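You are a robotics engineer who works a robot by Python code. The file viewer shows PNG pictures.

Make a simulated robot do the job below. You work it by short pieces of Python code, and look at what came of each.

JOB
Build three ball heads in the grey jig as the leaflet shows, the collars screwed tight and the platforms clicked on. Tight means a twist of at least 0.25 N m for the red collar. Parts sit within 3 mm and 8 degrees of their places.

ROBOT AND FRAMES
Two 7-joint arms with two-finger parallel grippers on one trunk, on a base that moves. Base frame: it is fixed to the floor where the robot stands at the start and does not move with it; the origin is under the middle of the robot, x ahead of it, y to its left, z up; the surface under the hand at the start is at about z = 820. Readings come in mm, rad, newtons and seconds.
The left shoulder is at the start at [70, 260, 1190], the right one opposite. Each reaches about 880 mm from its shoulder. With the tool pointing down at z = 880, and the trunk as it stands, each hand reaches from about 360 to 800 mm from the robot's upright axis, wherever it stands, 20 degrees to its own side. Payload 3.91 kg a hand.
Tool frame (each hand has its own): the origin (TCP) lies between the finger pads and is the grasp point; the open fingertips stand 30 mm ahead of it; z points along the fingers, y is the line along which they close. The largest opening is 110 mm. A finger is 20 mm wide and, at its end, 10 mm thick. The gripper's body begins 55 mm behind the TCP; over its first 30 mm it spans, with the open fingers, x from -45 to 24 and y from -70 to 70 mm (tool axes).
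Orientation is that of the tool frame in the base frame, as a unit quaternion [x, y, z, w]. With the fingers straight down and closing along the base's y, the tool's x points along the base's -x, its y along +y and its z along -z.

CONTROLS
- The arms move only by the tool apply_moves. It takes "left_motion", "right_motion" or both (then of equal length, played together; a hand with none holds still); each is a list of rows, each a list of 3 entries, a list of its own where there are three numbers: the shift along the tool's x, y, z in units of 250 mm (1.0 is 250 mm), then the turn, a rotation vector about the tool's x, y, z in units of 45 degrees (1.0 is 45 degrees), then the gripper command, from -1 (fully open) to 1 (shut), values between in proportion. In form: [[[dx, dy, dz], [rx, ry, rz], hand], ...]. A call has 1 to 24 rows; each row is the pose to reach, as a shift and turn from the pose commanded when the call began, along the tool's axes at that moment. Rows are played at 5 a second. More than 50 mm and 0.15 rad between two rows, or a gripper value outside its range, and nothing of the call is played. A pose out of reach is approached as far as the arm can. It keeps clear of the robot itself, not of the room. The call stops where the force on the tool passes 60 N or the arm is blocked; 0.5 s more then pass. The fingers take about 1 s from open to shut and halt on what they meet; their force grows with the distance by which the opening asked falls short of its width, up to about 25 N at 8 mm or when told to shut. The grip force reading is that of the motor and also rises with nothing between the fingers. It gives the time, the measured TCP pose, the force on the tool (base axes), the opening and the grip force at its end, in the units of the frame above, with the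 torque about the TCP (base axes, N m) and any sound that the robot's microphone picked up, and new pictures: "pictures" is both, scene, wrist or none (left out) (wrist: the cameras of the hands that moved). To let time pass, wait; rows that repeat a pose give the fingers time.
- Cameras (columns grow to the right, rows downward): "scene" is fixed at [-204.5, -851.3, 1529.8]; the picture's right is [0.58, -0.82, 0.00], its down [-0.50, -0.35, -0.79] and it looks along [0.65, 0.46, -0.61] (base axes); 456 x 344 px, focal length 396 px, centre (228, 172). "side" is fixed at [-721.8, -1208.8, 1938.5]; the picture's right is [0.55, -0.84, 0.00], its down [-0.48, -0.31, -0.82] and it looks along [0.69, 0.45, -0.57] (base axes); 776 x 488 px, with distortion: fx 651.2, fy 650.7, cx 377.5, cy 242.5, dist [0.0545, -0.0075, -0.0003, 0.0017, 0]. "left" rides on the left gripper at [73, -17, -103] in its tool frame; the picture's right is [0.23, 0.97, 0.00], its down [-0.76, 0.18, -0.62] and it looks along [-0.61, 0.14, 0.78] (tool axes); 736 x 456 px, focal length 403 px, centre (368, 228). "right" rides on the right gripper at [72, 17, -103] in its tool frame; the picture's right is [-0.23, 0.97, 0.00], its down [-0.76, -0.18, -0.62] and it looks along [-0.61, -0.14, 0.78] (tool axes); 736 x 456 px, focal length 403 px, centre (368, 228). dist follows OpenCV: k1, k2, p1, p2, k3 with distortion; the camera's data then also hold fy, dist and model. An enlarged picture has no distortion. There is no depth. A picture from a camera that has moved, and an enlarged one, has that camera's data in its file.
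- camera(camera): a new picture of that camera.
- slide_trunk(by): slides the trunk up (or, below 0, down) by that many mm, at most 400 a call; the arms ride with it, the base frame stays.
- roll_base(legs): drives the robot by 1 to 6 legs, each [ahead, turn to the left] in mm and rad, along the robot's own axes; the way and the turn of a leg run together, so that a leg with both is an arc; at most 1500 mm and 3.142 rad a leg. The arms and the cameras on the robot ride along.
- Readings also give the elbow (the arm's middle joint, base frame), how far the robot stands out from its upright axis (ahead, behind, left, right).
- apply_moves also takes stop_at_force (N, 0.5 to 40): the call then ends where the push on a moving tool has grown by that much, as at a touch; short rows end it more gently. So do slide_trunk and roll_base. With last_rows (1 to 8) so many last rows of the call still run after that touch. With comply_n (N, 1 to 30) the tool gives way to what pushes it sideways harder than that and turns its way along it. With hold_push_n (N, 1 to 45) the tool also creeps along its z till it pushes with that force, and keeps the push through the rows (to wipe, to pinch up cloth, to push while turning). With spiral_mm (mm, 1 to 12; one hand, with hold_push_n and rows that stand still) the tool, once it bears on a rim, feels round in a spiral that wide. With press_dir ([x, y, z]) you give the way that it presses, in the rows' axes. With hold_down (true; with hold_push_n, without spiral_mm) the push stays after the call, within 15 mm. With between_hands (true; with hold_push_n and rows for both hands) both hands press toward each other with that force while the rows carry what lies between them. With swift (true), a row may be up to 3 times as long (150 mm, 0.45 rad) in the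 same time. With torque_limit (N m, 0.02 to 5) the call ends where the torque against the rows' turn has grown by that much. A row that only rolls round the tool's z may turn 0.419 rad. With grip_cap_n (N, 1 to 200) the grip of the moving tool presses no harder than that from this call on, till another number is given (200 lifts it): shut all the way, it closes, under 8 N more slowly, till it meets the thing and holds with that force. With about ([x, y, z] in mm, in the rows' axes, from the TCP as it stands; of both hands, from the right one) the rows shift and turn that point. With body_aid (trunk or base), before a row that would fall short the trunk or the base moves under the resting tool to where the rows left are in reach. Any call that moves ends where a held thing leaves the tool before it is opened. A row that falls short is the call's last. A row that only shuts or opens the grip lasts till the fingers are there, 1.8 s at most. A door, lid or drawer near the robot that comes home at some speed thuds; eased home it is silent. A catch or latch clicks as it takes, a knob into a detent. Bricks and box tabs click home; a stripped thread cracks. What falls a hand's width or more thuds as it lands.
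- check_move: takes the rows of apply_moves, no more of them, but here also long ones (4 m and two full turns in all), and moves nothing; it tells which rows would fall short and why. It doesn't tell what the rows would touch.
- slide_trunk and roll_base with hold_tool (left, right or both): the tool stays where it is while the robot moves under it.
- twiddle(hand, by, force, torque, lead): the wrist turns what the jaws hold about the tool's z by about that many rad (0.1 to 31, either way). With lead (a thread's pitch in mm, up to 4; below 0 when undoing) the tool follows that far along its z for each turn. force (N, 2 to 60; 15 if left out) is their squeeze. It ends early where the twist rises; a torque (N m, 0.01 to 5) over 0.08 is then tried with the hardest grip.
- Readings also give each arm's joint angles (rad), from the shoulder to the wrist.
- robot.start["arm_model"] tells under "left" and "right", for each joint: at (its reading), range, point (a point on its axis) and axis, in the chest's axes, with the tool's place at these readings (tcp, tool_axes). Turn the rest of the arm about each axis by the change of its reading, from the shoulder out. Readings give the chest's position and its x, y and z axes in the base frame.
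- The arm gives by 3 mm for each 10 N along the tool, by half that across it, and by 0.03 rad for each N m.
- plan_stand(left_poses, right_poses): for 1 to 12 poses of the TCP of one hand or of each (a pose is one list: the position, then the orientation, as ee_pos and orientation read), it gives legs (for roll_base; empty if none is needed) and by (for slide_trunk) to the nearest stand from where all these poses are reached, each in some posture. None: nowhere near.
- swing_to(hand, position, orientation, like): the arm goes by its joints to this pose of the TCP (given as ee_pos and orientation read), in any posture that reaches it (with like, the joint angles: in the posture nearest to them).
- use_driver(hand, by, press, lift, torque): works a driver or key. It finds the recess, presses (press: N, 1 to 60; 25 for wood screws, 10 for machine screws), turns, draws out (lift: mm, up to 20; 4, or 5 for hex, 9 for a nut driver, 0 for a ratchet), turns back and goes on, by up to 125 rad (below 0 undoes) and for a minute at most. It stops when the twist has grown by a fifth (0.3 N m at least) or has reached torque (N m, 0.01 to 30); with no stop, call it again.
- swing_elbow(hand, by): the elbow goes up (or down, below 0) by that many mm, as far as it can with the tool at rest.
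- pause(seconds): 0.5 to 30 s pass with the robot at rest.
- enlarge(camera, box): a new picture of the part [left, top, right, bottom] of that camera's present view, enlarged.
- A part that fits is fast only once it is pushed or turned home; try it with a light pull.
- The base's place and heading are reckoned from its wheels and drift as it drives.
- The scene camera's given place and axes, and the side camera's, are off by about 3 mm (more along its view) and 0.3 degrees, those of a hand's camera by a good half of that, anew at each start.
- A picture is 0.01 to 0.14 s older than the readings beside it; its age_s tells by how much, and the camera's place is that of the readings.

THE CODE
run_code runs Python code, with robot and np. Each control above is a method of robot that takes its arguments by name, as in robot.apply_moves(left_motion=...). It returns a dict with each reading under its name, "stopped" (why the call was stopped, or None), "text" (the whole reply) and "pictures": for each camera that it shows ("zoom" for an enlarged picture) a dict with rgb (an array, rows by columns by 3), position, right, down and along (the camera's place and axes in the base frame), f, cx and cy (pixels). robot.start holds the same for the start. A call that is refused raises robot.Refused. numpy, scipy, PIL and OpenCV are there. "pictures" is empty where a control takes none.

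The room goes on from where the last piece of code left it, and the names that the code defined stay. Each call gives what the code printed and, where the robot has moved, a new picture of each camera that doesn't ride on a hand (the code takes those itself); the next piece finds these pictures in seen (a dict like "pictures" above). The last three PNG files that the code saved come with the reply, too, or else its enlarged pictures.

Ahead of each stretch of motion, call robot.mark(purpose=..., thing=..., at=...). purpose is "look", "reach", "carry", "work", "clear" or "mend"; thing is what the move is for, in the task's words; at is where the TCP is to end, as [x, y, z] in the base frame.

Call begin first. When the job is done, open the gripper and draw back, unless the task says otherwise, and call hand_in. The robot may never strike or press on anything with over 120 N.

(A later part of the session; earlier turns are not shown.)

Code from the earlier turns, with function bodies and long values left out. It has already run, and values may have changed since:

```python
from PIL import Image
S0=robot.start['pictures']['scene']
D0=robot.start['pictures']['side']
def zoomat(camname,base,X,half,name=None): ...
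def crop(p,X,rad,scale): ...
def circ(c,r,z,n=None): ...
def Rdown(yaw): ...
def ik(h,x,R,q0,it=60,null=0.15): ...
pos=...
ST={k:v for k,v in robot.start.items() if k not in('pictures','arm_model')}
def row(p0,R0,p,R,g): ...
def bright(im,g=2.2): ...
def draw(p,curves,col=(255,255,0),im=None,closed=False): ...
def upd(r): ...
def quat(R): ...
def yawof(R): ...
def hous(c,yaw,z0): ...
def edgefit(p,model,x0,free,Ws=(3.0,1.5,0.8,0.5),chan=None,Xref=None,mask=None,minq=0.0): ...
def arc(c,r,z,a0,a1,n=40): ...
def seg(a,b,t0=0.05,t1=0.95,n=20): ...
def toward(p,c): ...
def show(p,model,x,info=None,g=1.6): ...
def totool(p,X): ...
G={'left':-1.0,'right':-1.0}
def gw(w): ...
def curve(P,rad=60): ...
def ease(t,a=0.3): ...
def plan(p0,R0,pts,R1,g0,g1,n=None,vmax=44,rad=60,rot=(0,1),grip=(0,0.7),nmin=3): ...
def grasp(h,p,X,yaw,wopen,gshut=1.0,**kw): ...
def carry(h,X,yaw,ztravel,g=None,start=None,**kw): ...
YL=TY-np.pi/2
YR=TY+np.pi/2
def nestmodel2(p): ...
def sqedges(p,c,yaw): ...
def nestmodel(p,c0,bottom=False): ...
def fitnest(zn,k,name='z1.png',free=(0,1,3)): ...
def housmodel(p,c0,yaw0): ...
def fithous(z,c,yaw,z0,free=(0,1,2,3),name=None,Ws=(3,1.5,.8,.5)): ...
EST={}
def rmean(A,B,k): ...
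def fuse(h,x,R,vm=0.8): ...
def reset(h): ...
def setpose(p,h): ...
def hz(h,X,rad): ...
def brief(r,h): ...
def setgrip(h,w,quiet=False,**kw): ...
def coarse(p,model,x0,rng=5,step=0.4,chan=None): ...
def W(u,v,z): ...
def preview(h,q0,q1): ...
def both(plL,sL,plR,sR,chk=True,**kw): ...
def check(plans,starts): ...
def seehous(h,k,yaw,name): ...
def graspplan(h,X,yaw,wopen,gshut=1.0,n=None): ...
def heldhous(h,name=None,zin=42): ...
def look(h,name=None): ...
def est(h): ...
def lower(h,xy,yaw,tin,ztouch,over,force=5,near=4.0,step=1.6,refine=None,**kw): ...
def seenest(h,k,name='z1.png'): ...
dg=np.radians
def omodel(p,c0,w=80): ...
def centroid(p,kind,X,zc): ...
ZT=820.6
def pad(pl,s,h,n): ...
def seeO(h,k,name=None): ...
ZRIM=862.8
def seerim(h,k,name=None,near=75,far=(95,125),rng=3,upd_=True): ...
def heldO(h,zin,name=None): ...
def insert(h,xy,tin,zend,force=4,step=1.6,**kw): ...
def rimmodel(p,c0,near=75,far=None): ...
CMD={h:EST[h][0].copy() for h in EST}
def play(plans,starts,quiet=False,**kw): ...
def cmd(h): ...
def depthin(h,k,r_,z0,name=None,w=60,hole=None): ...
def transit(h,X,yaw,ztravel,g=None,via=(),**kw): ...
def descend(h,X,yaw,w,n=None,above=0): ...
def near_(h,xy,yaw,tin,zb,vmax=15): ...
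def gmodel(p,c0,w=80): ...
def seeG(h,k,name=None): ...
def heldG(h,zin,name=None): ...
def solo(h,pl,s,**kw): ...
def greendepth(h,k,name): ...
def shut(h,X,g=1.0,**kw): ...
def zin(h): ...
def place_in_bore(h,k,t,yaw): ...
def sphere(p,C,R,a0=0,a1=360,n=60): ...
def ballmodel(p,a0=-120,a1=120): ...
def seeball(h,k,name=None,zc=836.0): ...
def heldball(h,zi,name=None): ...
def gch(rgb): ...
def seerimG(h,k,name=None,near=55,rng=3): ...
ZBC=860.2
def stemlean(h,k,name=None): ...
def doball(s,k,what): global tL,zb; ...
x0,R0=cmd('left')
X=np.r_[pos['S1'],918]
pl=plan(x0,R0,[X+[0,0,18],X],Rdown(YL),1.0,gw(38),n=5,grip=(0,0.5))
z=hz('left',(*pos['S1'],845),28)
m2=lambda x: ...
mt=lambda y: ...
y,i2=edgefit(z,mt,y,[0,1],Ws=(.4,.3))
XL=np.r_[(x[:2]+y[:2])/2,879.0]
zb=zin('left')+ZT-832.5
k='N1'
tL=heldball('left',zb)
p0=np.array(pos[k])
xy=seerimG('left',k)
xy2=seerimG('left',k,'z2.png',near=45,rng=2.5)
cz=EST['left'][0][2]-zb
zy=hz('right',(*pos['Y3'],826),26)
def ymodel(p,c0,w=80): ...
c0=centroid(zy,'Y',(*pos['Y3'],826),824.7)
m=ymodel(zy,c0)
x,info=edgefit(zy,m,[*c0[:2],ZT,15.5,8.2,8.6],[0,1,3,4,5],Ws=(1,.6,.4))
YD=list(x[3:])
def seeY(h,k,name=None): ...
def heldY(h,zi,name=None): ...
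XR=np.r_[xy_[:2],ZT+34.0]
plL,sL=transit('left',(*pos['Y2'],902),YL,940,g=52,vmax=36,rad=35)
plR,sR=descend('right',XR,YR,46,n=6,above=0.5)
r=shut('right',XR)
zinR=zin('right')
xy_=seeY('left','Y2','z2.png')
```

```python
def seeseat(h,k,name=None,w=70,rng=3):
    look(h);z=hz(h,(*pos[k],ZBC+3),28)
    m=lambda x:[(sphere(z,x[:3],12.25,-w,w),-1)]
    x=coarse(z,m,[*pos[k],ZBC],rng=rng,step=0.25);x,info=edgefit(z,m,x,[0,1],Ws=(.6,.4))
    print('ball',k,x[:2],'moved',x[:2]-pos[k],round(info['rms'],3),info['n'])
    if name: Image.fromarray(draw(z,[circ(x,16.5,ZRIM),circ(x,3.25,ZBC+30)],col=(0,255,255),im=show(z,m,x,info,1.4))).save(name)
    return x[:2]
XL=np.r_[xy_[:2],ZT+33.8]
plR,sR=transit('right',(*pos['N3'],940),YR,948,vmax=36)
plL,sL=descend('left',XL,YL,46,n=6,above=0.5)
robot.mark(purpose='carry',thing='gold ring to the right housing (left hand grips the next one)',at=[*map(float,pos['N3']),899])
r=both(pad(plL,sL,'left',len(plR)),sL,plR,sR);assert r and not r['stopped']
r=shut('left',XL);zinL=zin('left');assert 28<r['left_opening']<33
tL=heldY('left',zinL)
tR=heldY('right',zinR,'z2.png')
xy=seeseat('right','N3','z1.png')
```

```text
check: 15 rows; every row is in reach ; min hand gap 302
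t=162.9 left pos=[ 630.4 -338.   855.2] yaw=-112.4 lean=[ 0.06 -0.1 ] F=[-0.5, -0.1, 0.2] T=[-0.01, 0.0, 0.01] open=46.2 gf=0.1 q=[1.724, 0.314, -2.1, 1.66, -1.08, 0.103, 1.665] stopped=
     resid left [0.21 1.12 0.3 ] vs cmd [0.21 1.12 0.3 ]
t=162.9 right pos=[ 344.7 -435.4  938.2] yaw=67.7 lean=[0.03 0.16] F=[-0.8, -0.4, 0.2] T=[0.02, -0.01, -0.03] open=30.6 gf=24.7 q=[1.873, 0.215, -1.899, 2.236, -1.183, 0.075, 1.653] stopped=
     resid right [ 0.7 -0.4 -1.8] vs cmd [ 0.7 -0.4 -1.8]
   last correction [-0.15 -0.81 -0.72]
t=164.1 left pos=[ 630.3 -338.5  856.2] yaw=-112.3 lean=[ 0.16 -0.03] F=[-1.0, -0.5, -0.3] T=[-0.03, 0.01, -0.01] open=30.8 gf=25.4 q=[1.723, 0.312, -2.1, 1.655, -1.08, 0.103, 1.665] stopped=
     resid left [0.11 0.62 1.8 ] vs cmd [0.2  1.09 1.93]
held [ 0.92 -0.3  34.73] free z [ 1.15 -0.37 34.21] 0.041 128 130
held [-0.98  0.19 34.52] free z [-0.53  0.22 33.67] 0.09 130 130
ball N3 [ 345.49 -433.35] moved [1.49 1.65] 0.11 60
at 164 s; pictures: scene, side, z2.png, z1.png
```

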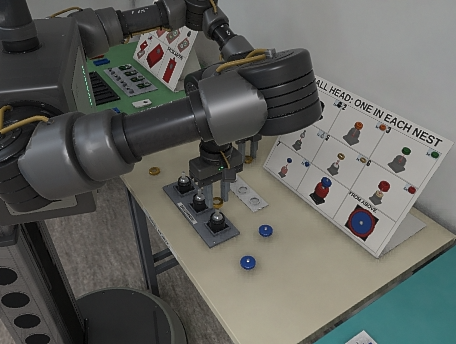

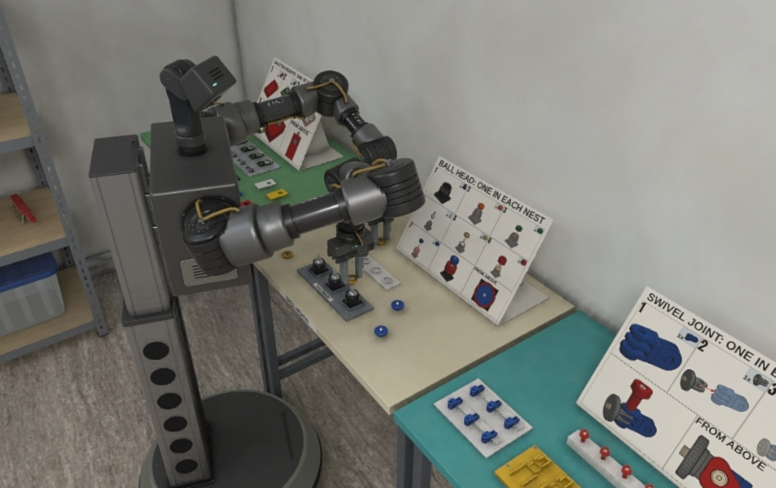

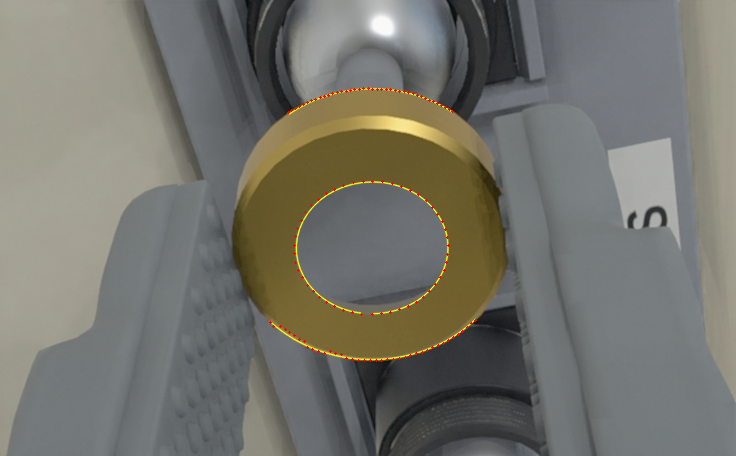

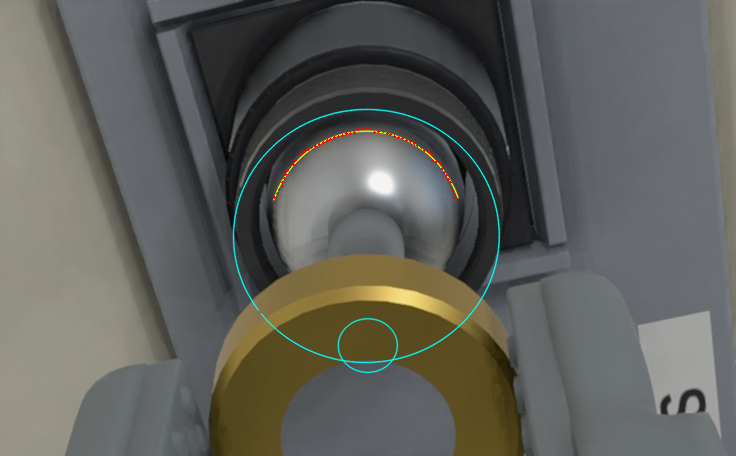

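```python
look('right');z=hz('right',(*pos['N3'],ZRIM-6),30)
def shmodel(p,c0,w=65,wr=60,side=False):
    a=toward(p,c0)
    def m(x): # x,y,zrim, rs, ds, rthread
        c=x[:2];o=[(arc(c,x[3],x[2]-x[4],a-dg(w),a+dg(w),50),1),(arc(c,x[5],x[2]-x[4],a-dg(w*.8),a+dg(w*.8),40),-1)]
        if wr: o.append((arc(c,16.5,x[2],a-dg(wr),a+dg(wr),40),1))
        if side: o+=[(arc(c,16.5,x[2],a+dg(100),a+dg(120),12),1),(arc(c,16.5,x[2],a-dg(120),a-dg(100),12),1)]
        return o
    return m
m=shmodel(z,pos['N3'],side=True)
x=coarse(z,m,[344.7,-435.2,ZRIM,18.2,11,16.5],rng=1.5,step=0.2);print(x)
x,info=edgefit(z,m,x,[0,1,3,4,5],Ws=(.8,.5,.4));print(x,info['rms'],info['n'],info['N'])
Image.fromarray(np.vstack([bright(z['rgb'],1.6),draw(z,[sphere(z,(*x[:2],ZBC),12.3)],col=(0,255,255),im=show(z,m,x,info,1.6))])).save('z1.png')
```

```text
[ 344.2 -434.7  862.8   18.2   11.    16.5]
[ 344.09 -434.75  862.8    18.44   11.15   16.32] 0.03819856714253539 153 154
at 164 s; pictures: z1.png
```

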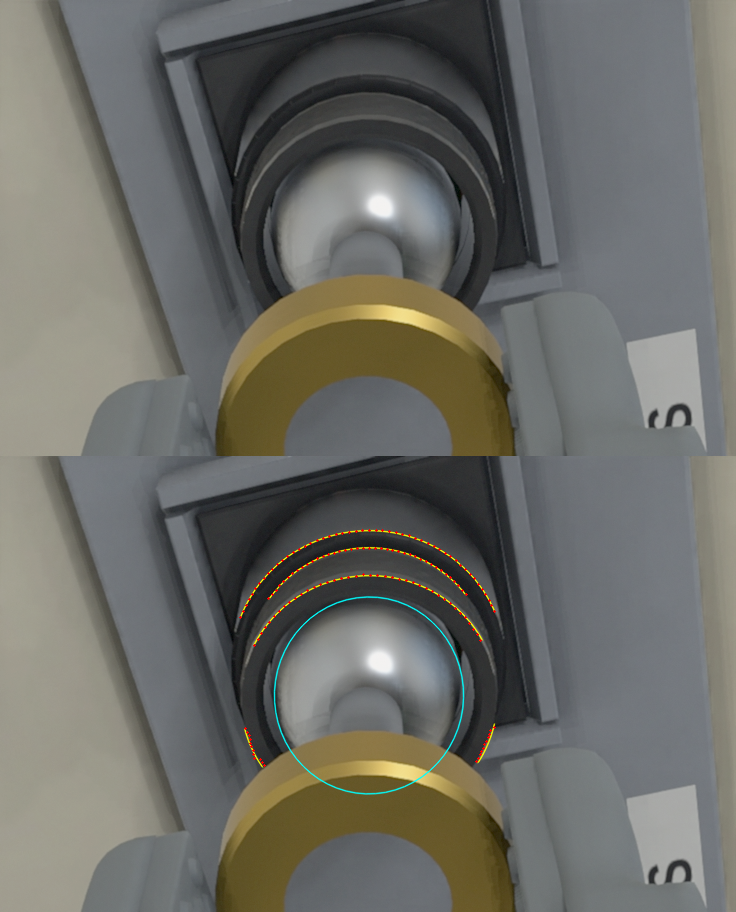

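```python
SD=[18.44,11.15,16.32];pos['N3']=tuple(x[:2])
def seesh(h,k,name=None,w=60,wr=55,rng=3):
    look(h);z=hz(h,(*pos[k],ZRIM-6),30);m=shmodel(z,pos[k],w,wr)
    x=coarse(z,m,[*pos[k],ZRIM]+SD,rng=rng,step=0.25);x,info=edgefit(z,m,x,[0,1],Ws=(.6,.4))
    print('housing',k,x[:2],'moved',x[:2]-pos[k],round(info['rms'],3),info['n'],info['N'])
    if name: Image.fromarray(show(z,m,x,info,1.6)).save(name)
    return x[:2]
tR=np.array([-0.85,0.12,34.3])
near_('right',x[:2],YR,tR,ZRIM+8)
xy2=seesh('right','N3','z1.png',w=50,wr=35);print('offset',xy2-(EST['right'][0]+EST['right'][1]@tR)[:2])
assert np.linalg.norm(xy2-x[:2])<2.2
r=insert('right',xy2,tR,ZRIM-1.5,force=3,step=1.5)
look('right');z=hz('right',(*pos['N3'],ZRIM+8),30);Image.fromarray(bright(z['rgb'],1.4)).save('z2.png')
```

```text
resid right [ 0.13 -0.52 -0.5 ] vs cmd [ 0.13 -0.52 -0.5 ]
housing N3 [ 343.76 -434.07] moved [-0.33  0.68] 0.035 130 130
offset [-0.5   1.26]
   last correction [-0.5   1.26 -9.  ]
t=167.4 right pos=[ 343.9 -433.5  899. ] yaw=67.6 lean=[ 0.06 -0.1 ] F=[0.1, 0.3, 1.0] T=[-0.03, 0.04, -0.02] open=30.6 gf=25.0 q=[1.796, 0.19, -1.967, 2.208, -1.159, -0.026, 1.635] stopped=stopped in row 7 (right hand): the force on the tool changed by as much as was asked; the 
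     resid right [0.4  1.34 3.4 ] vs cmd [0.49 0.98 3.05]
   held point [ 344.15 -432.73  864.7 ] aim 861.3 tips z 869.0
at 167 s; pictures: scene, side, z1.png, z2.png
```

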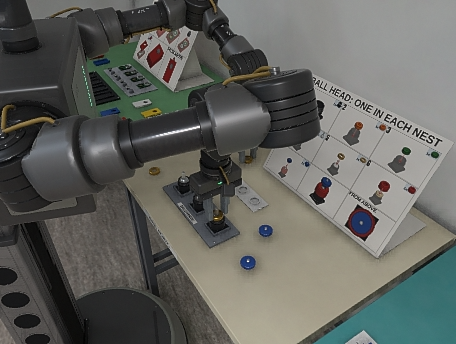

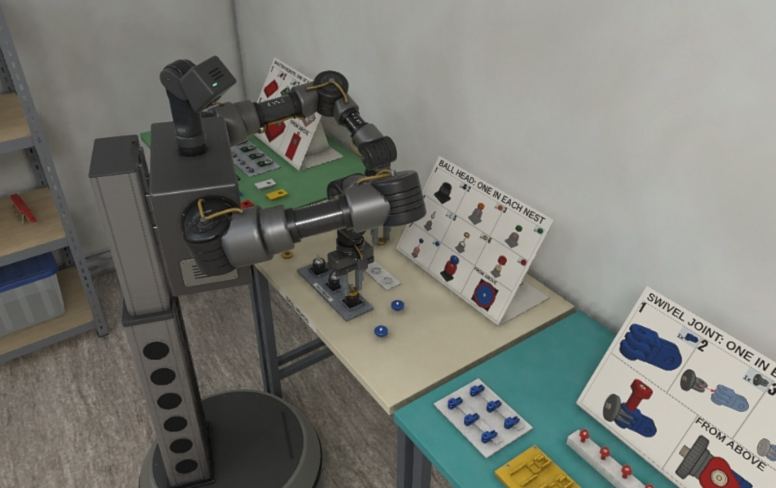

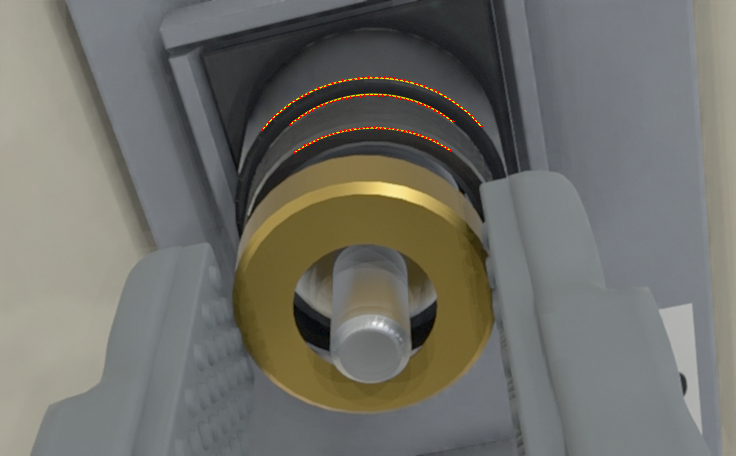

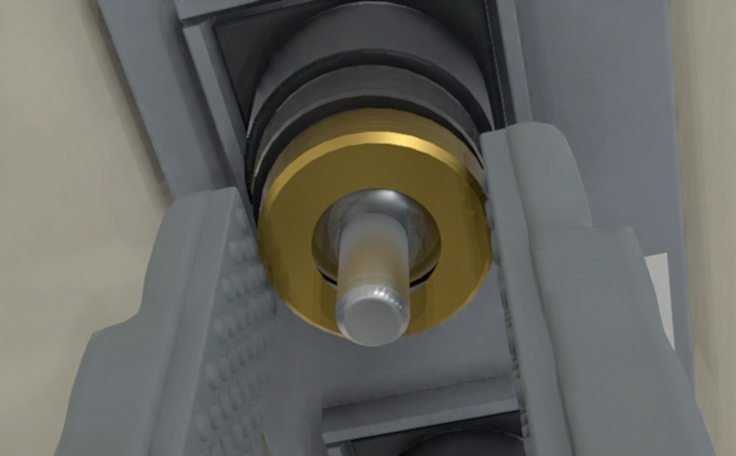

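```python
robot.mark(purpose='clear',thing='gold ring on the right ball',at=[float(v) for v in EST['right'][0]])
setgrip('right',50,quiet=True)
def ringcheck(h,k,name):
    xy=seesh(h,k,None,w=55,wr=0);z=hz(h,(*xy,ZRIM+10),30);m=ymodel(z,xy,w=70)
    x=coarse(z,m,[*xy,ZRIM+1.2]+YD,rng=2,step=0.2);x,info=edgefit(z,m,x,[0,1],Ws=(.6,.4));a=toward(z,xy)
    mt=lambda y:[(circ(y[:2],3.25,y[2],40),0),(arc(y[:2],4.1,y[2]-0.8,a+dg(110),a+dg(250),20),0)]
    y=coarse(z,mt,[*xy,ZBC+30],rng=3,step=0.2);y,i2=edgefit(z,mt,y,[0,1],Ws=(.4,.3))
    B=np.array([[np.cos(a),np.sin(a)],[-np.sin(a),np.cos(a)]])
    print('ring offset (to camera, across)',B@(x[:2]-xy),round(info['rms'],3),'stem lean deg',np.degrees(B@(y[:2]-xy)/30))
    if name: Image.fromarray(draw(z,[c for c,_ in mt(y)],im=show(z,m,x,info,1.4))).save(name)
ringcheck('right','N3','z1.png')
zs=zoomat('side',D0,(*pos['N3'],860),40);c=crop(zs,(*pos['N3'],860),40,10);Image.fromarray(bright(c['rgb'],1.4)).save('z2.png')
zs=zoomat('scene',S0,(*pos['N3'],860),28);c=crop(zs,(*pos['N3'],860),40,10);Image.fromarray(bright(c['rgb'],1.4)).save('z3.png')
```

```text
housing N3 [ 344.72 -433.03] moved [0.63 1.72] 0.042 90 90
ring offset (to camera, across) [-0.16 -0.62] 0.081 stem lean deg [ 0.47 -0.35]
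at 168 s; pictures: scene, side, z1.png, z2.png, z3.png
```

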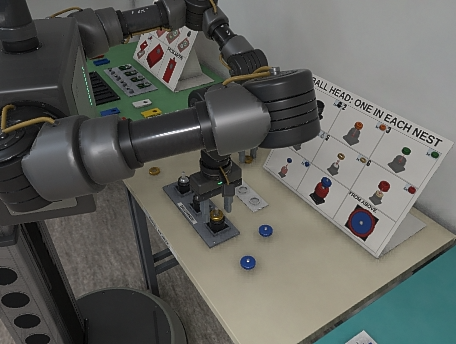

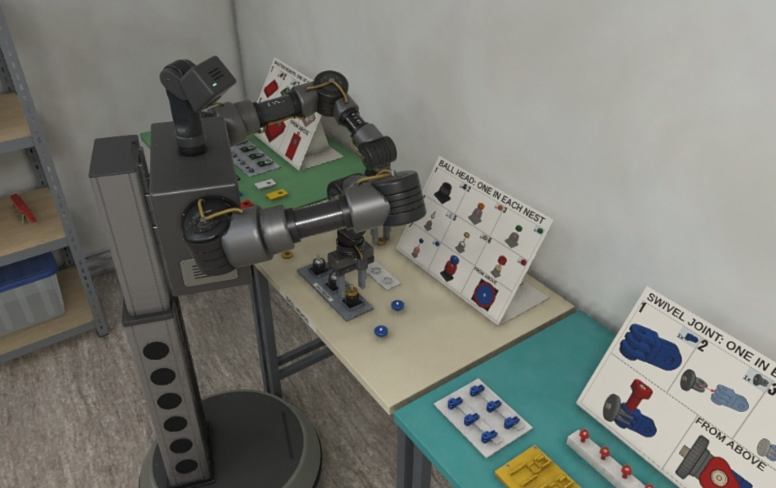

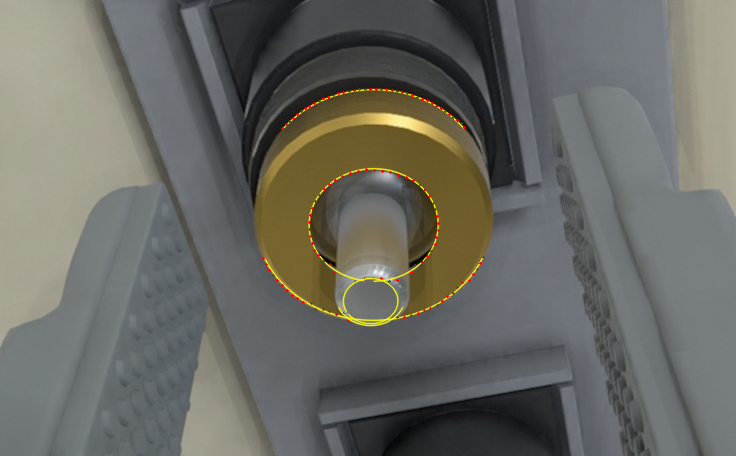

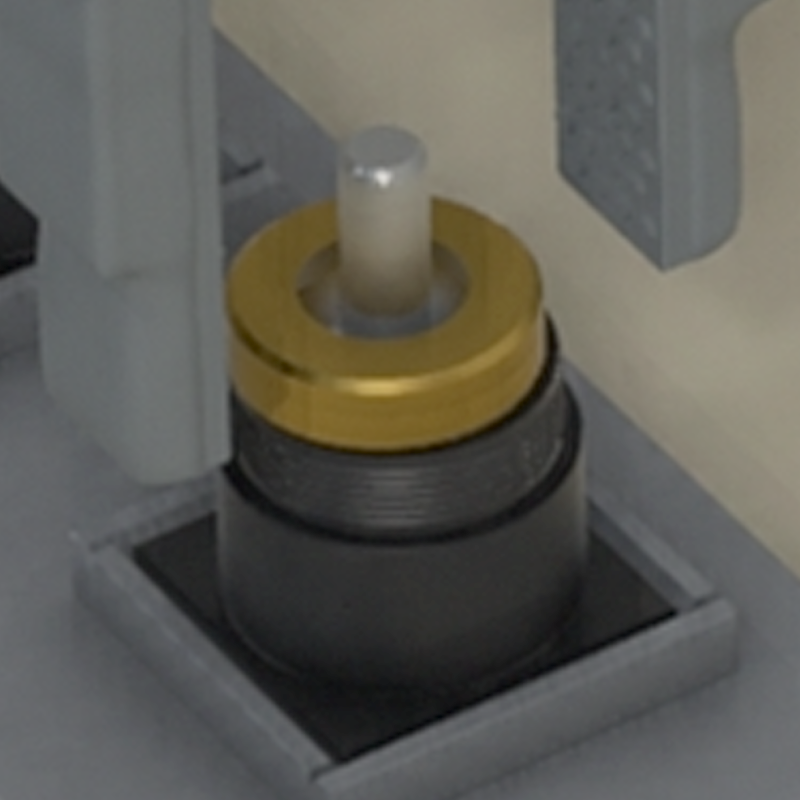

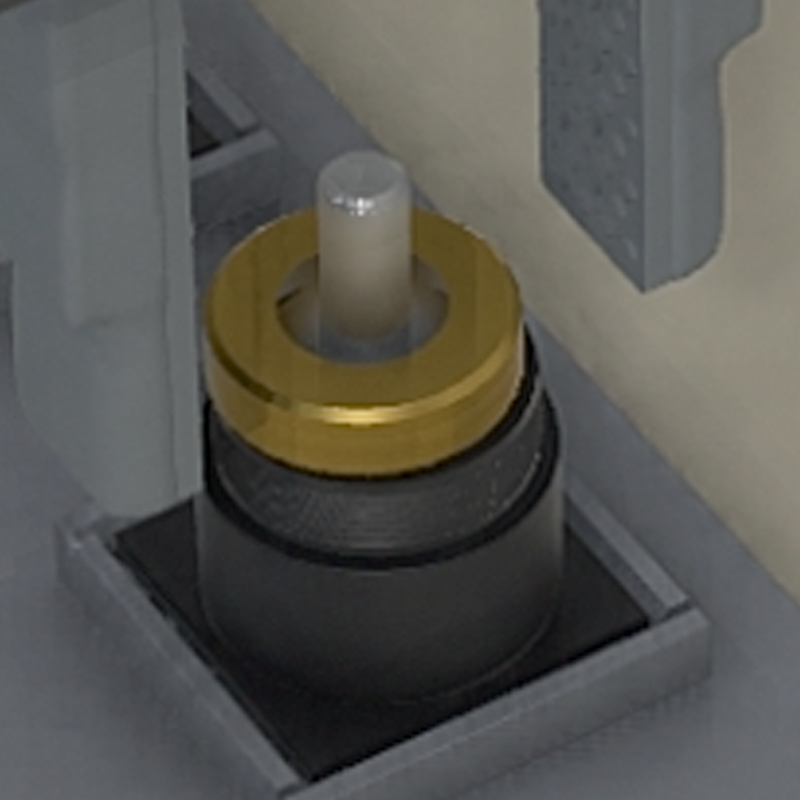

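```python
pos['N3']=(344.0,-434.5)
plR,sR=transit('right',(300,-700,945),YR,945,g=56,vmax=34,rad=30)
plL,sL=transit('left',(*pos['N2'],940),YL,948,vmax=32)
robot.mark(purpose='carry',thing='gold ring to the middle housing (right hand draws back)',at=[*map(float,pos['N2']),899])
n_=len(plL)+2
r=both(pad(plL,sL,'left',n_),sL,plR,sR);assert r and not r['stopped']
def setring(k,zi,what):
    t=heldY('left',zi);p0=np.array(pos[k])
    xy=seesh('left',k,'z1.png');assert np.linalg.norm(xy-p0)<2.8
    near_('left',xy,YL,t,ZRIM+8)
    xy2=seesh('left',k,'z2.png',w=50,wr=35);assert np.linalg.norm(xy2-xy)<2.5
    r=insert('left',xy2,t,ZRIM-1.5,force=3,step=1.5)
    assert EST['left'][0][2]-t[2]<ZRIM+4.2
    robot.mark(purpose='clear',thing='gold ring on the '+what+' ball',at=[float(v) for v in EST['left'][0]])
    setgrip('left',50,quiet=True);ringcheck('left',k,'z3.png')
setring('N2',34.5,'middle')
```

```text
check: 17 rows; every row is in reach ; min hand gap 302
t=172.0 left pos=[ 375.4 -355.1  940.1] yaw=-112.3 lean=[ 0.16 -0.03] F=[-0.3, 0.2, -1.0] T=[0.02, 0.01, 0.0] open=30.8 gf=25.4 q=[1.859, -0.099, -1.806, 2.066, -1.208, 0.127, 2.491] stopped=
     resid left [-0.1  1.9  0.1] vs cmd [-0.1  1.9  0.1]
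t=172.0 right pos=[ 300.  -701.5  946. ] yaw=67.6 lean=[-0.25 -0.03] F=[-0.4, -0.1, -0.6] T=[0.01, 0.01, -0.01] open=55.2 gf=0.0 q=[1.939, 0.695, -2.117, 1.778, -1.218, 0.213, 0.709] stopped=
     resid right [ 0.  -1.5  1. ] vs cmd [ 0.  -1.5  1. ]
held [ 0.98 -0.3  34.5 ] free z [ 1.48 -0.46 33.44] 0.12 128 130
housing N2 [ 375.4  -357.49] moved [-0.1  -0.49] 0.044 130 130
     resid left [-0.01  0.52  0.9 ] vs cmd [-0.01  0.52  0.9 ]
housing N2 [ 375.67 -357.03] moved [ 0.17 -0.03] 0.046 130 130
   last correction [  0.19  -0.03 -10.4 ]
t=175.1 left pos=[ 374.2 -358.7  899.3] yaw=-112.4 lean=[ 0.16 -0.03] F=[-0.8, 0.1, -0.3] T=[0.04, -0.02, 0.01] open=30.8 gf=24.8 q=[1.768, -0.126, -1.876, 2.016, -1.194, 0.038, 2.452] stopped=stopped in row 7 (left hand): the force on the tool changed by as much as was asked; the c
     resid left [-1.29 -0.67  3.5 ] vs cmd [-1.29 -0.3   4.13]
   held point [ 374.39 -357.7   864.8 ] aim 861.3 tips z 869.3
housing N2 [ 374.36 -357.41] moved [-1.14 -0.41] 0.029 90 90
ring offset (to camera, across) [-0.26 -0.  ] 0.095 stem lean deg [ 0.28 -0.42]
at 176 s; pictures: scene, side, z1.png, z2.png, z3.png
```

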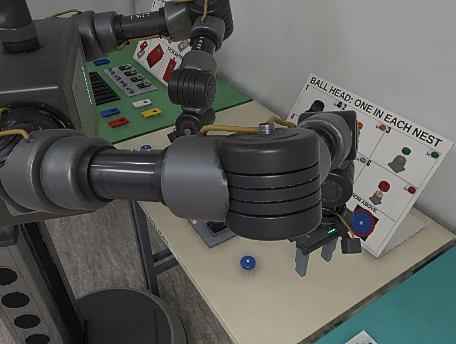

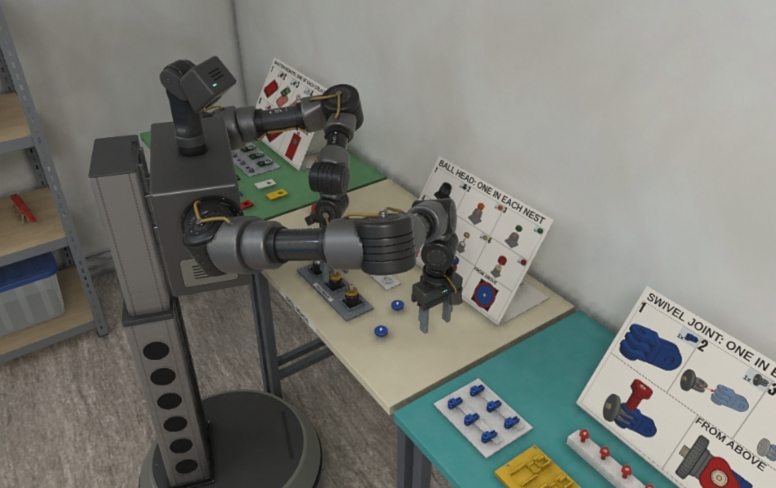

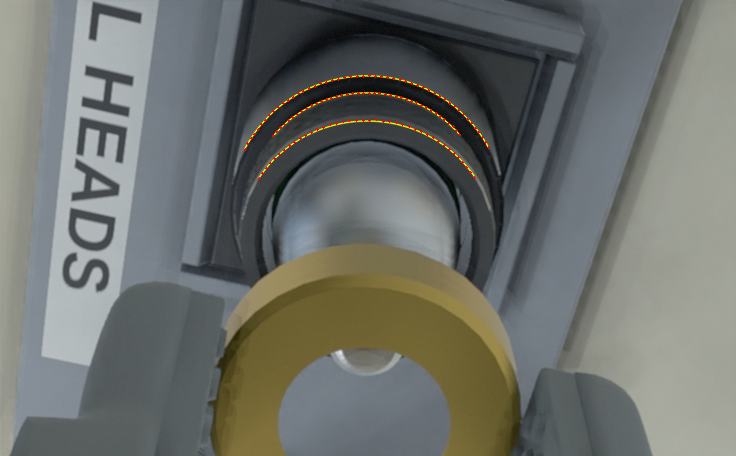

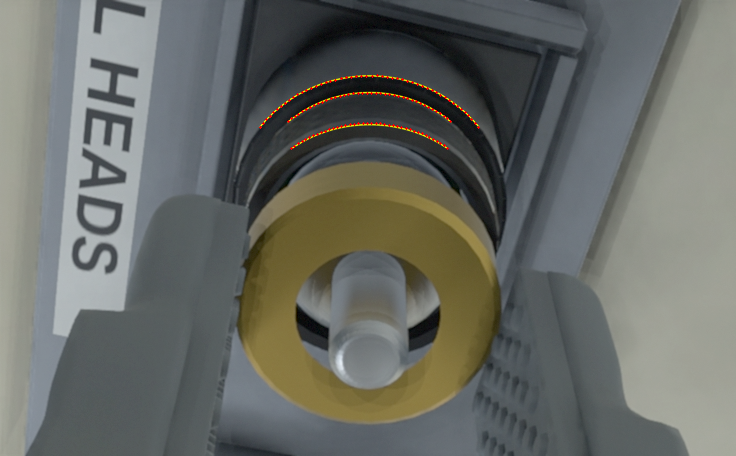

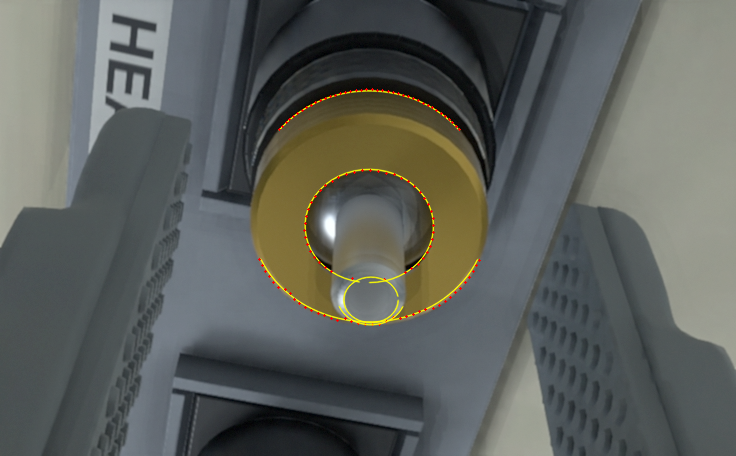

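```python
def margins(dz,back,v=False):
    x=np.array(ST['chest axes']);c=np.array(ST['chest position'])+[0,0,dz]-back*x[0];out=[]
    for h,k,z_,yaw in[('left','Y1',854,YL),('left','Y1',905,YL),('left','P1',860,YL),('left','P1',910,YL),('left','N1',950,YL),('left','N3',890,YL),('left','R3',858,YL),('left','R2',858,YL),('right','P2',860,YR),('right','N2',950,YR),('right','N3',950,YR)]:
        q,e_,m_,el=ik(h,x@(np.array([*pos[k],z_])-c),x@Rdown(yaw),[1.6,0.2,-2.0,2.0,-1.0,0,2.2 if h=='left' else 1.4],it=50)
        out.append(f"{h[0]}{k}@{z_}:{m_ if e_<0.5 else -e_:.2f}")
        if v: print(h,k,z_,q,round(e_,1))
    print(dz,back,' '.join(out))
for dz,back in[(100,0),(150,0),(200,0),(235,0),(0,120),(50,100),(80,80),(0,150)]: margins(dz,back)
margins(200,0,True);margins(0,130,True)
```

```text
100 0 lY1@854:0.11 lY1@905:-11.90 lP1@860:0.00 lP1@910:-55.05 lN1@950:0.27 lN3@890:0.11 lR3@858:0.29 lR2@858:0.29 rP2@860:0.30 rN2@950:0.31 rN3@950:0.31
150 0 lY1@854:0.23 lY1@905:0.11 lP1@860:0.17 lP1@910:0.00 lN1@950:0.28 lN3@890:0.11 lR3@858:0.31 lR2@858:0.33 rP2@860:0.31 rN2@950:0.29 rN3@950:0.30
200 0 lY1@854:0.24 lY1@905:0.23 lP1@860:0.34 lP1@910:0.17 lN1@950:0.25 lN3@890:0.12 lR3@858:0.34 lR2@858:0.38 rP2@860:0.34 rN2@950:0.27 rN3@950:0.29
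235 0 lY1@854:0.29 lY1@905:0.23 lP1@860:0.46 lP1@910:0.29 lN1@950:0.25 lN3@890:0.13 lR3@858:0.38 lR2@858:0.43 rP2@860:0.37 rN2@950:0.26 rN3@950:0.29
0 120 lY1@854:0.23 lY1@905:0.16 lP1@860:0.11 lP1@910:0.04 lN1@950:0.32 lN3@890:0.09 lR3@858:0.27 lR2@858:0.26 rP2@860:0.26 rN2@950:0.33 rN3@950:0.31
50 100 lY1@854:0.26 lY1@905:0.16 lP1@860:0.14 lP1@910:0.04 lN1@950:0.31 lN3@890:0.10 lR3@858:0.29 lR2@858:0.28 rP2@860:0.28 rN2@950:0.32 rN3@950:0.31
80 80 lY1@854:0.27 lY1@905:0.15 lP1@860:0.15 lP1@910:0.03 lN1@950:0.31 lN3@890:0.11 lR3@858:0.29 lR2@858:0.29 rP2@860:0.29 rN2@950:0.32 rN3@950:0.31
0 150 lY1@854:0.29 lY1@905:0.27 lP1@860:0.22 lP1@910:0.15 lN1@950:0.31 lN3@890:0.06 lR3@858:0.26 lR2@858:0.26 rP2@860:0.24 rN2@950:0.32 rN3@950:0.30
left Y1 854 [ 0.98  0.39 -2.02  2.07 -1.22 -0.8   2.  ] 0.0
left Y1 905 [ 1.18  0.3  -2.16  2.25 -1.24 -0.73  2.27] 0.0
left P1 860 [ 0.81  0.84 -1.8   2.17 -1.12 -0.86  1.52] 0.0
left P1 910 [ 1.05  0.79 -2.01  2.34 -1.2  -0.82  1.82] 0.0
left N1 950 [ 1.37  0.05 -2.05  2.03 -1.21 -0.39  2.29] 0.0
left N3 890 [ 1.13 -0.28 -1.85  1.21 -1.28 -0.34  1.84] 0.0
left R3 858 [ 1.12  0.39 -1.82  1.53 -1.13 -0.39  1.43] 0.0
left R2 858 [ 1.08  0.65 -1.76  1.59 -1.08 -0.39  1.22] 0.0
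right P2 860 [ 1.15  0.26 -1.82  1.32 -1.13 -0.31  0.71] 0.0
right N2 950 [ 1.39 -0.04 -2.02  1.85 -1.19 -0.3   1.54] 0.0
right N3 950 [ 1.39  0.19 -2.02  1.93 -1.18 -0.33  1.38] 0.0
200 0 lY1@854:0.24 lY1@905:0.23 lP1@860:0.34 lP1@910:0.17 lN1@950:0.25 lN3@890:0.12 lR3@858:0.34 lR2@858:0.38 rP2@860:0.34 rN2@950:0.27 rN3@950:0.29
left Y1 854 [ 1.68  0.39 -2.03  2.25 -1.18 -0.17  2.13] 0.0
left Y1 905 [ 1.83  0.4  -2.01  2.32 -1.16 -0.05  2.19] 0.0
left P1 860 [ 1.69  0.77 -2.04  2.37 -1.23 -0.21  1.88] 0.0
left P1 910 [ 1.86  0.77 -2.06  2.44 -1.23 -0.07  1.94] 0.0
left N1 950 [ 1.91  0.14 -1.95  1.91 -1.15  0.21  2.09] 0.0
left N3 890 [ 1.7  -0.32 -1.96  1.13 -1.22  0.29  1.81] 0.0
left R3 858 [ 1.65  0.29 -1.99  1.4  -1.19  0.14  1.45] 0.0
left R2 858 [ 1.66  0.53 -1.99  1.47 -1.21  0.11  1.28] 0.0
right P2 860 [ 1.63  0.13 -2.01  1.11 -1.21  0.24  0.68] 0.0
right N2 950 [ 1.9   0.01 -1.97  1.7  -1.14  0.28  1.35] 0.0
right N3 950 [ 1.9   0.19 -2.    1.74 -1.16  0.26  1.19] 0.0
0 130 lY1@854:0.26 lY1@905:0.19 lP1@860:0.15 lP1@910:0.08 lN1@950:0.32 lN3@890:0.08 lR3@858:0.27 lR2@858:0.26 rP2@860:0.26 rN2@950:0.32 rN3@950:0.31
at 176 s; pictures: none, as the robot has not moved
```

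```python
x0,R0=cmd('left');dn=np.array([0,0,190.])
seq=[(np.r_[pos['Y1'],960],YL),(np.r_[pos['Y1'],905],YL),(np.r_[pos['Y1'],854],YL),(np.r_[pos['Y1'],945],YL),(np.r_[pos['N1'],945],YL),(np.r_[pos['N1'],890],YL),(np.r_[pos['N1'],945],YL),(np.r_[pos['R3'],945],YL),(np.r_[pos['R3'],858],YL),(np.r_[pos['R3'],950],YL),(np.r_[pos['N3'],950],YL),(np.r_[pos['N3'],885],YL),(np.r_[pos['N3'],950],YL),(np.r_[pos['P1'],945],YL),(np.r_[pos['P1'],860],YL)]
r=robot.check_move(left_motion=[row(x0,R0,X-dn,Rdown(y),0) for X,y in seq]);print(r['text'])
if 'would fall short' not in r['text']:
    robot.mark(purpose='clear',thing='gold ring on the middle ball (trunk up to reach the near parts)',at=[float(v) for v in x0+dn])
    r=upd(robot.slide_trunk(by=190));brief(r,'left');brief(r,'right');print(r['chest position'])
    for h in CMD: reset(h);CMD[h]=0.5*(CMD[h]+dn)+0.5*EST[h][0]
    look('left','l.png')
```

```text
every row is in reach
t=178.7 left pos=[ 374.1 -359.7 1087.4] yaw=-112.4 lean=[ 0.16 -0.03] F=[0.0, -0.3, 0.3] T=[-0.02, 0.03, 0.02] open=49.6 gf=0.0 q=[1.768, -0.126, -1.873, 2.016, -1.196, 0.04, 2.454] stopped=
t=178.7 right pos=[ 300.1 -702.4 1133.6] yaw=67.6 lean=[-0.25 -0.03] F=[0.3, 0.2, -0.1] T=[0.03, -0.02, -0.01] open=55.2 gf=0.1 q=[1.944, 0.693, -2.121, 1.778, -1.218, 0.216, 0.709] stopped=
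[122.4, -107.8, 1375.1]
at 179 s; pictures: scene, side, l.png
```

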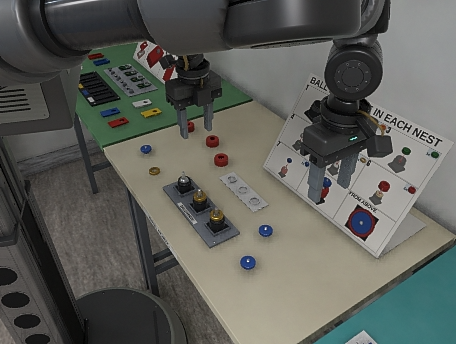

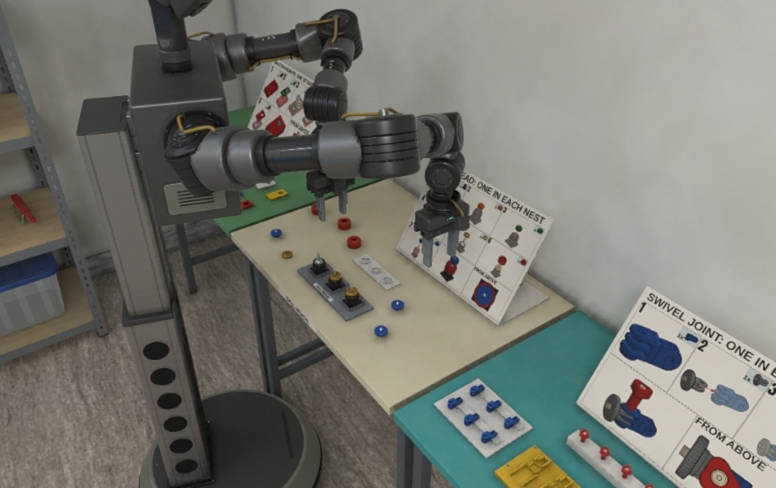

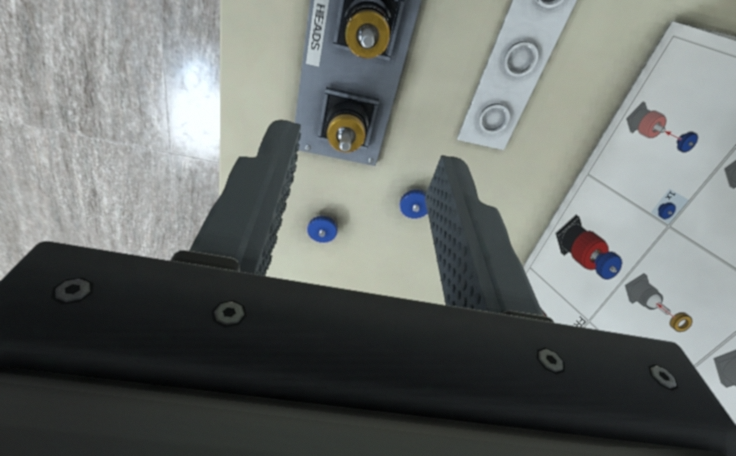

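```python
robot.mark(purpose='reach',thing='last gold ring',at=[*map(float,pos['Y1']),854.5])
x0,R0=cmd('left');X=np.r_[pos['Y1'],902]
pl=plan(x0,R0,[X+[0,0,35],X],Rdown(YL),G['left'],gw(52),vmax=38,rad=60)
solo('left',pl,(x0,R0))
xy_=seeY('left','Y1');XL=np.r_[xy_[:2],ZT+33.8]
solo('left',*descend('left',XL,YL,46,n=5,above=0.5),quiet=True)
r=shut('left',XL);zinL=zin('left');assert 28<r['left_opening']<33
t=heldY('left',zinL)
robot.mark(purpose='carry',thing='gold ring to the left housing',at=[*map(float,pos['N1']),899])
solo('left',*transit('left',(*pos['N1'],940),YL,944,vmax=28,rad=30))
setring('N1',zinL,'left')
```

```text
check: 12 rows; every row is in reach ; min hand gap 355
t=181.6 left pos=[ 423.1 -147.6  904.5] yaw=-112.4 lean=[-0.38 -0.25] F=[-0.1, 0.4, -0.3] T=[0.02, 0.0, 0.01] open=51.9 gf=0.1 q=[1.25, 0.265, -2.225, 2.286, -1.175, -0.709, 2.311] stopped=
     resid left [0.6 0.9 2.5] vs cmd [0.6 0.9 2.5]
Y1 [ 425.73 -146.3 ] free z [ 425.77 -146.03  821.35] 0.056 130
check: 5 rows; every row is in reach ; min hand gap 568
     resid left [-0.13  1.2   0.3 ] vs cmd [-0.13  1.2   0.3 ]
   last correction [ 0.09 -0.87 -0.72]
t=184.2 left pos=[ 424.7 -146.1  853.9] yaw=-112.6 lean=[-0.1   0.35] F=[0.2, 0.6, 0.2] T=[-0.01, 0.03, 0.01] open=30.7 gf=25.4 q=[1.105, 0.333, -2.178, 2.115, -1.119, -0.756, 2.075] stopped=
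     resid left [-1.03  0.2  -0.5 ] vs cmd [-1.08  0.71 -0.37]
held [ 0.28 -0.25 33.47] free z [ 0.04 -0.18 34.  ] 0.042 130 130
check: 11 rows; every row is in reach ; min hand gap 437
t=186.8 left pos=[ 407.8 -279.1  939.4] yaw=-112.7 lean=[-0.1  -0.06] F=[-0.2, -0.1, -1.1] T=[0.01, 0.02, 0.02] open=30.7 gf=24.5 q=[1.388, 0.044, -2.063, 2.035, -1.194, -0.382, 2.293] stopped=
     resid left [ 0.  -0.6 -0.6] vs cmd [ 0.  -0.6 -0.6]
held [ 0.26 -0.25 33.47] free z [ 0.66 -0.38 32.63] 0.098 130 130
housing N1 [ 407.99 -278.14] moved [0.19 0.36] 0.033 130 130
     resid left [-0.93  0.67 -0.47] vs cmd [-0.93  0.67 -0.47]
housing N1 [ 407.27 -278.19] moved [-0.53  0.31] 0.038 130 130
   last correction [ 0.07 -0.9  -9.03]
t=190.2 left pos=[ 406.7 -279.6  898.8] yaw=-112.6 lean=[0.22 0.29] F=[-0.4, -0.2, -0.4] T=[0.04, 0.02, 0.03] open=30.7 gf=24.7 q=[1.299, 0.044, -2.101, 1.922, -1.152, -0.436, 2.192] stopped=stopped in row 7 (left hand): the force on the tool changed by as much as was asked; the c
     resid left [-0.57 -0.9   4.03] vs cmd [-1.22 -0.43  3.71]
   held point [ 406.69 -279.1   865.33] aim 861.3 tips z 868.8
housing N1 [ 406.85 -279.04] moved [-0.95 -0.54] 0.029 90 90
ring offset (to camera, across) [-0.48  0.15] 0.137 stem lean deg [ 0.03 -0.01]
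at 191 s; pictures: scene, side, z1.png, z2.png, z3.png
```

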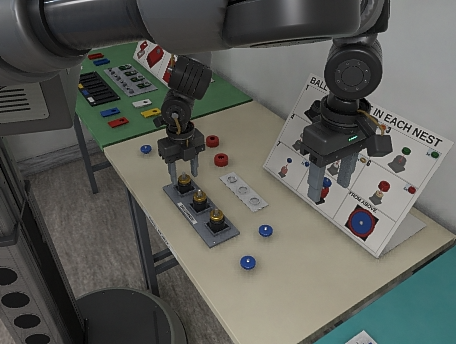

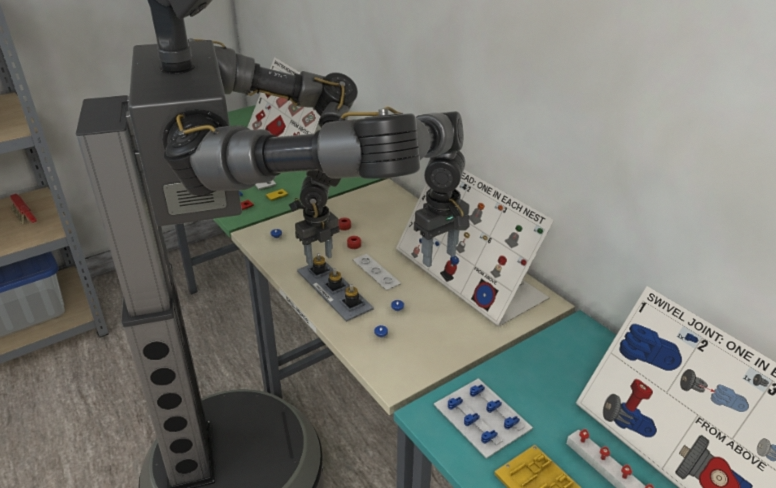

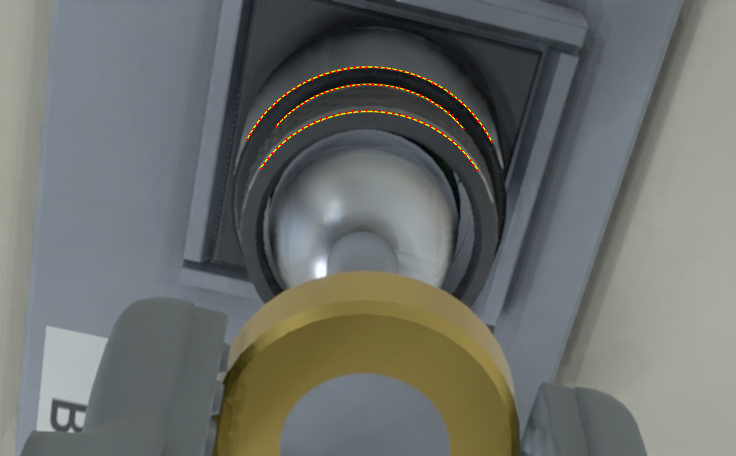

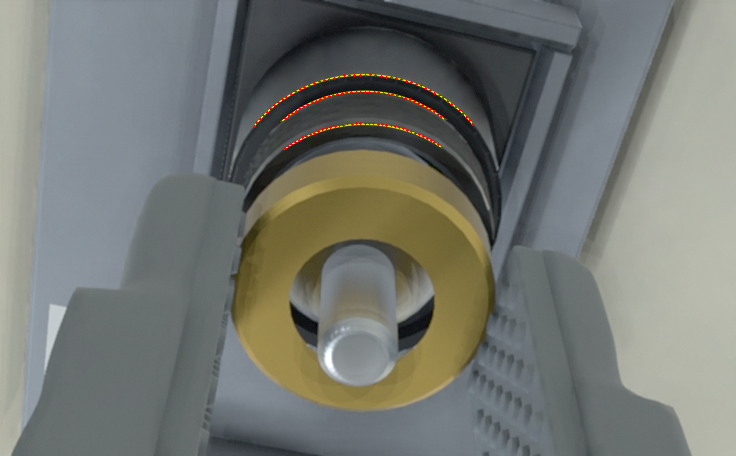

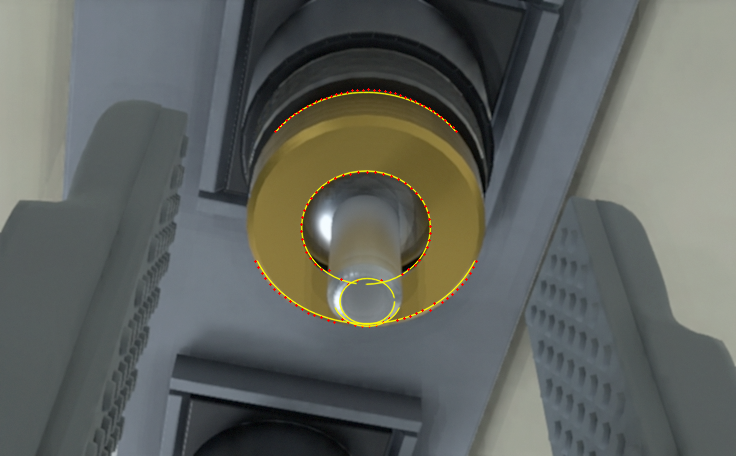

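```python
pos['N1']=(407.5,-278.5);pos['N2']=(375.2,-357.2)
robot.mark(purpose='reach',thing='red collar',at=[*map(float,pos['R3']),856.0])
solo('left',*transit('left',(*pos['R3'],912),YL,938,g=64,vmax=32,rad=30))
look('left');zr=hz('left',(*pos['R3'],833),34)
def rmodel(p,c0,w=80):
    a=toward(p,c0)
    def m(x): # x,y,z0,r,h,rh,rtop
        c=x[:2];return [(arc(c,x[3],x[2]+x[4]-2.0,a+np.pi-dg(w),a+np.pi+dg(w),60),0),(arc(c,x[3],x[2]+0.3,a-dg(w*.7),a+dg(w*.7),60),0),(arc(c,x[5],x[2]+x[4],a-np.pi,a+np.pi*0.95,60),0)]
    return m
c0=centroid(zr,'R',(*pos['R3'],833),ZT+11);m=rmodel(zr,c0)
x=coarse(zr,m,[*c0[:2],ZT,20.8,22.3,9.2],rng=2,step=0.3)
x,info=edgefit(zr,m,x,[0,1,3,4,5],Ws=(1.5,1,.6));print(x,info['rms'],info['n'])
Image.fromarray(np.vstack([bright(zr['rgb'],1.5),show(zr,m,x,info)])).save('z1.png')
```

```text
check: 10 rows; every row is in reach ; min hand gap 437
t=193.4 left pos=[ 574.7 -276.7  911.1] yaw=-112.2 lean=[ 0.03 -0.25] F=[0.0, 0.4, -0.3] T=[-0.03, 0.0, 0.0] open=66.5 gf=0.1 q=[1.4, 0.374, -2.079, 1.747, -1.028, -0.257, 1.682] stopped=
     resid left [ 1.2  3.8 -0.9] vs cmd [ 1.2  3.8 -0.9]
[ 575.79 -278.4   820.6    20.32   23.36    9.26] 0.09003475465891397 180
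at 193 s; pictures: scene, side, z1.png
```

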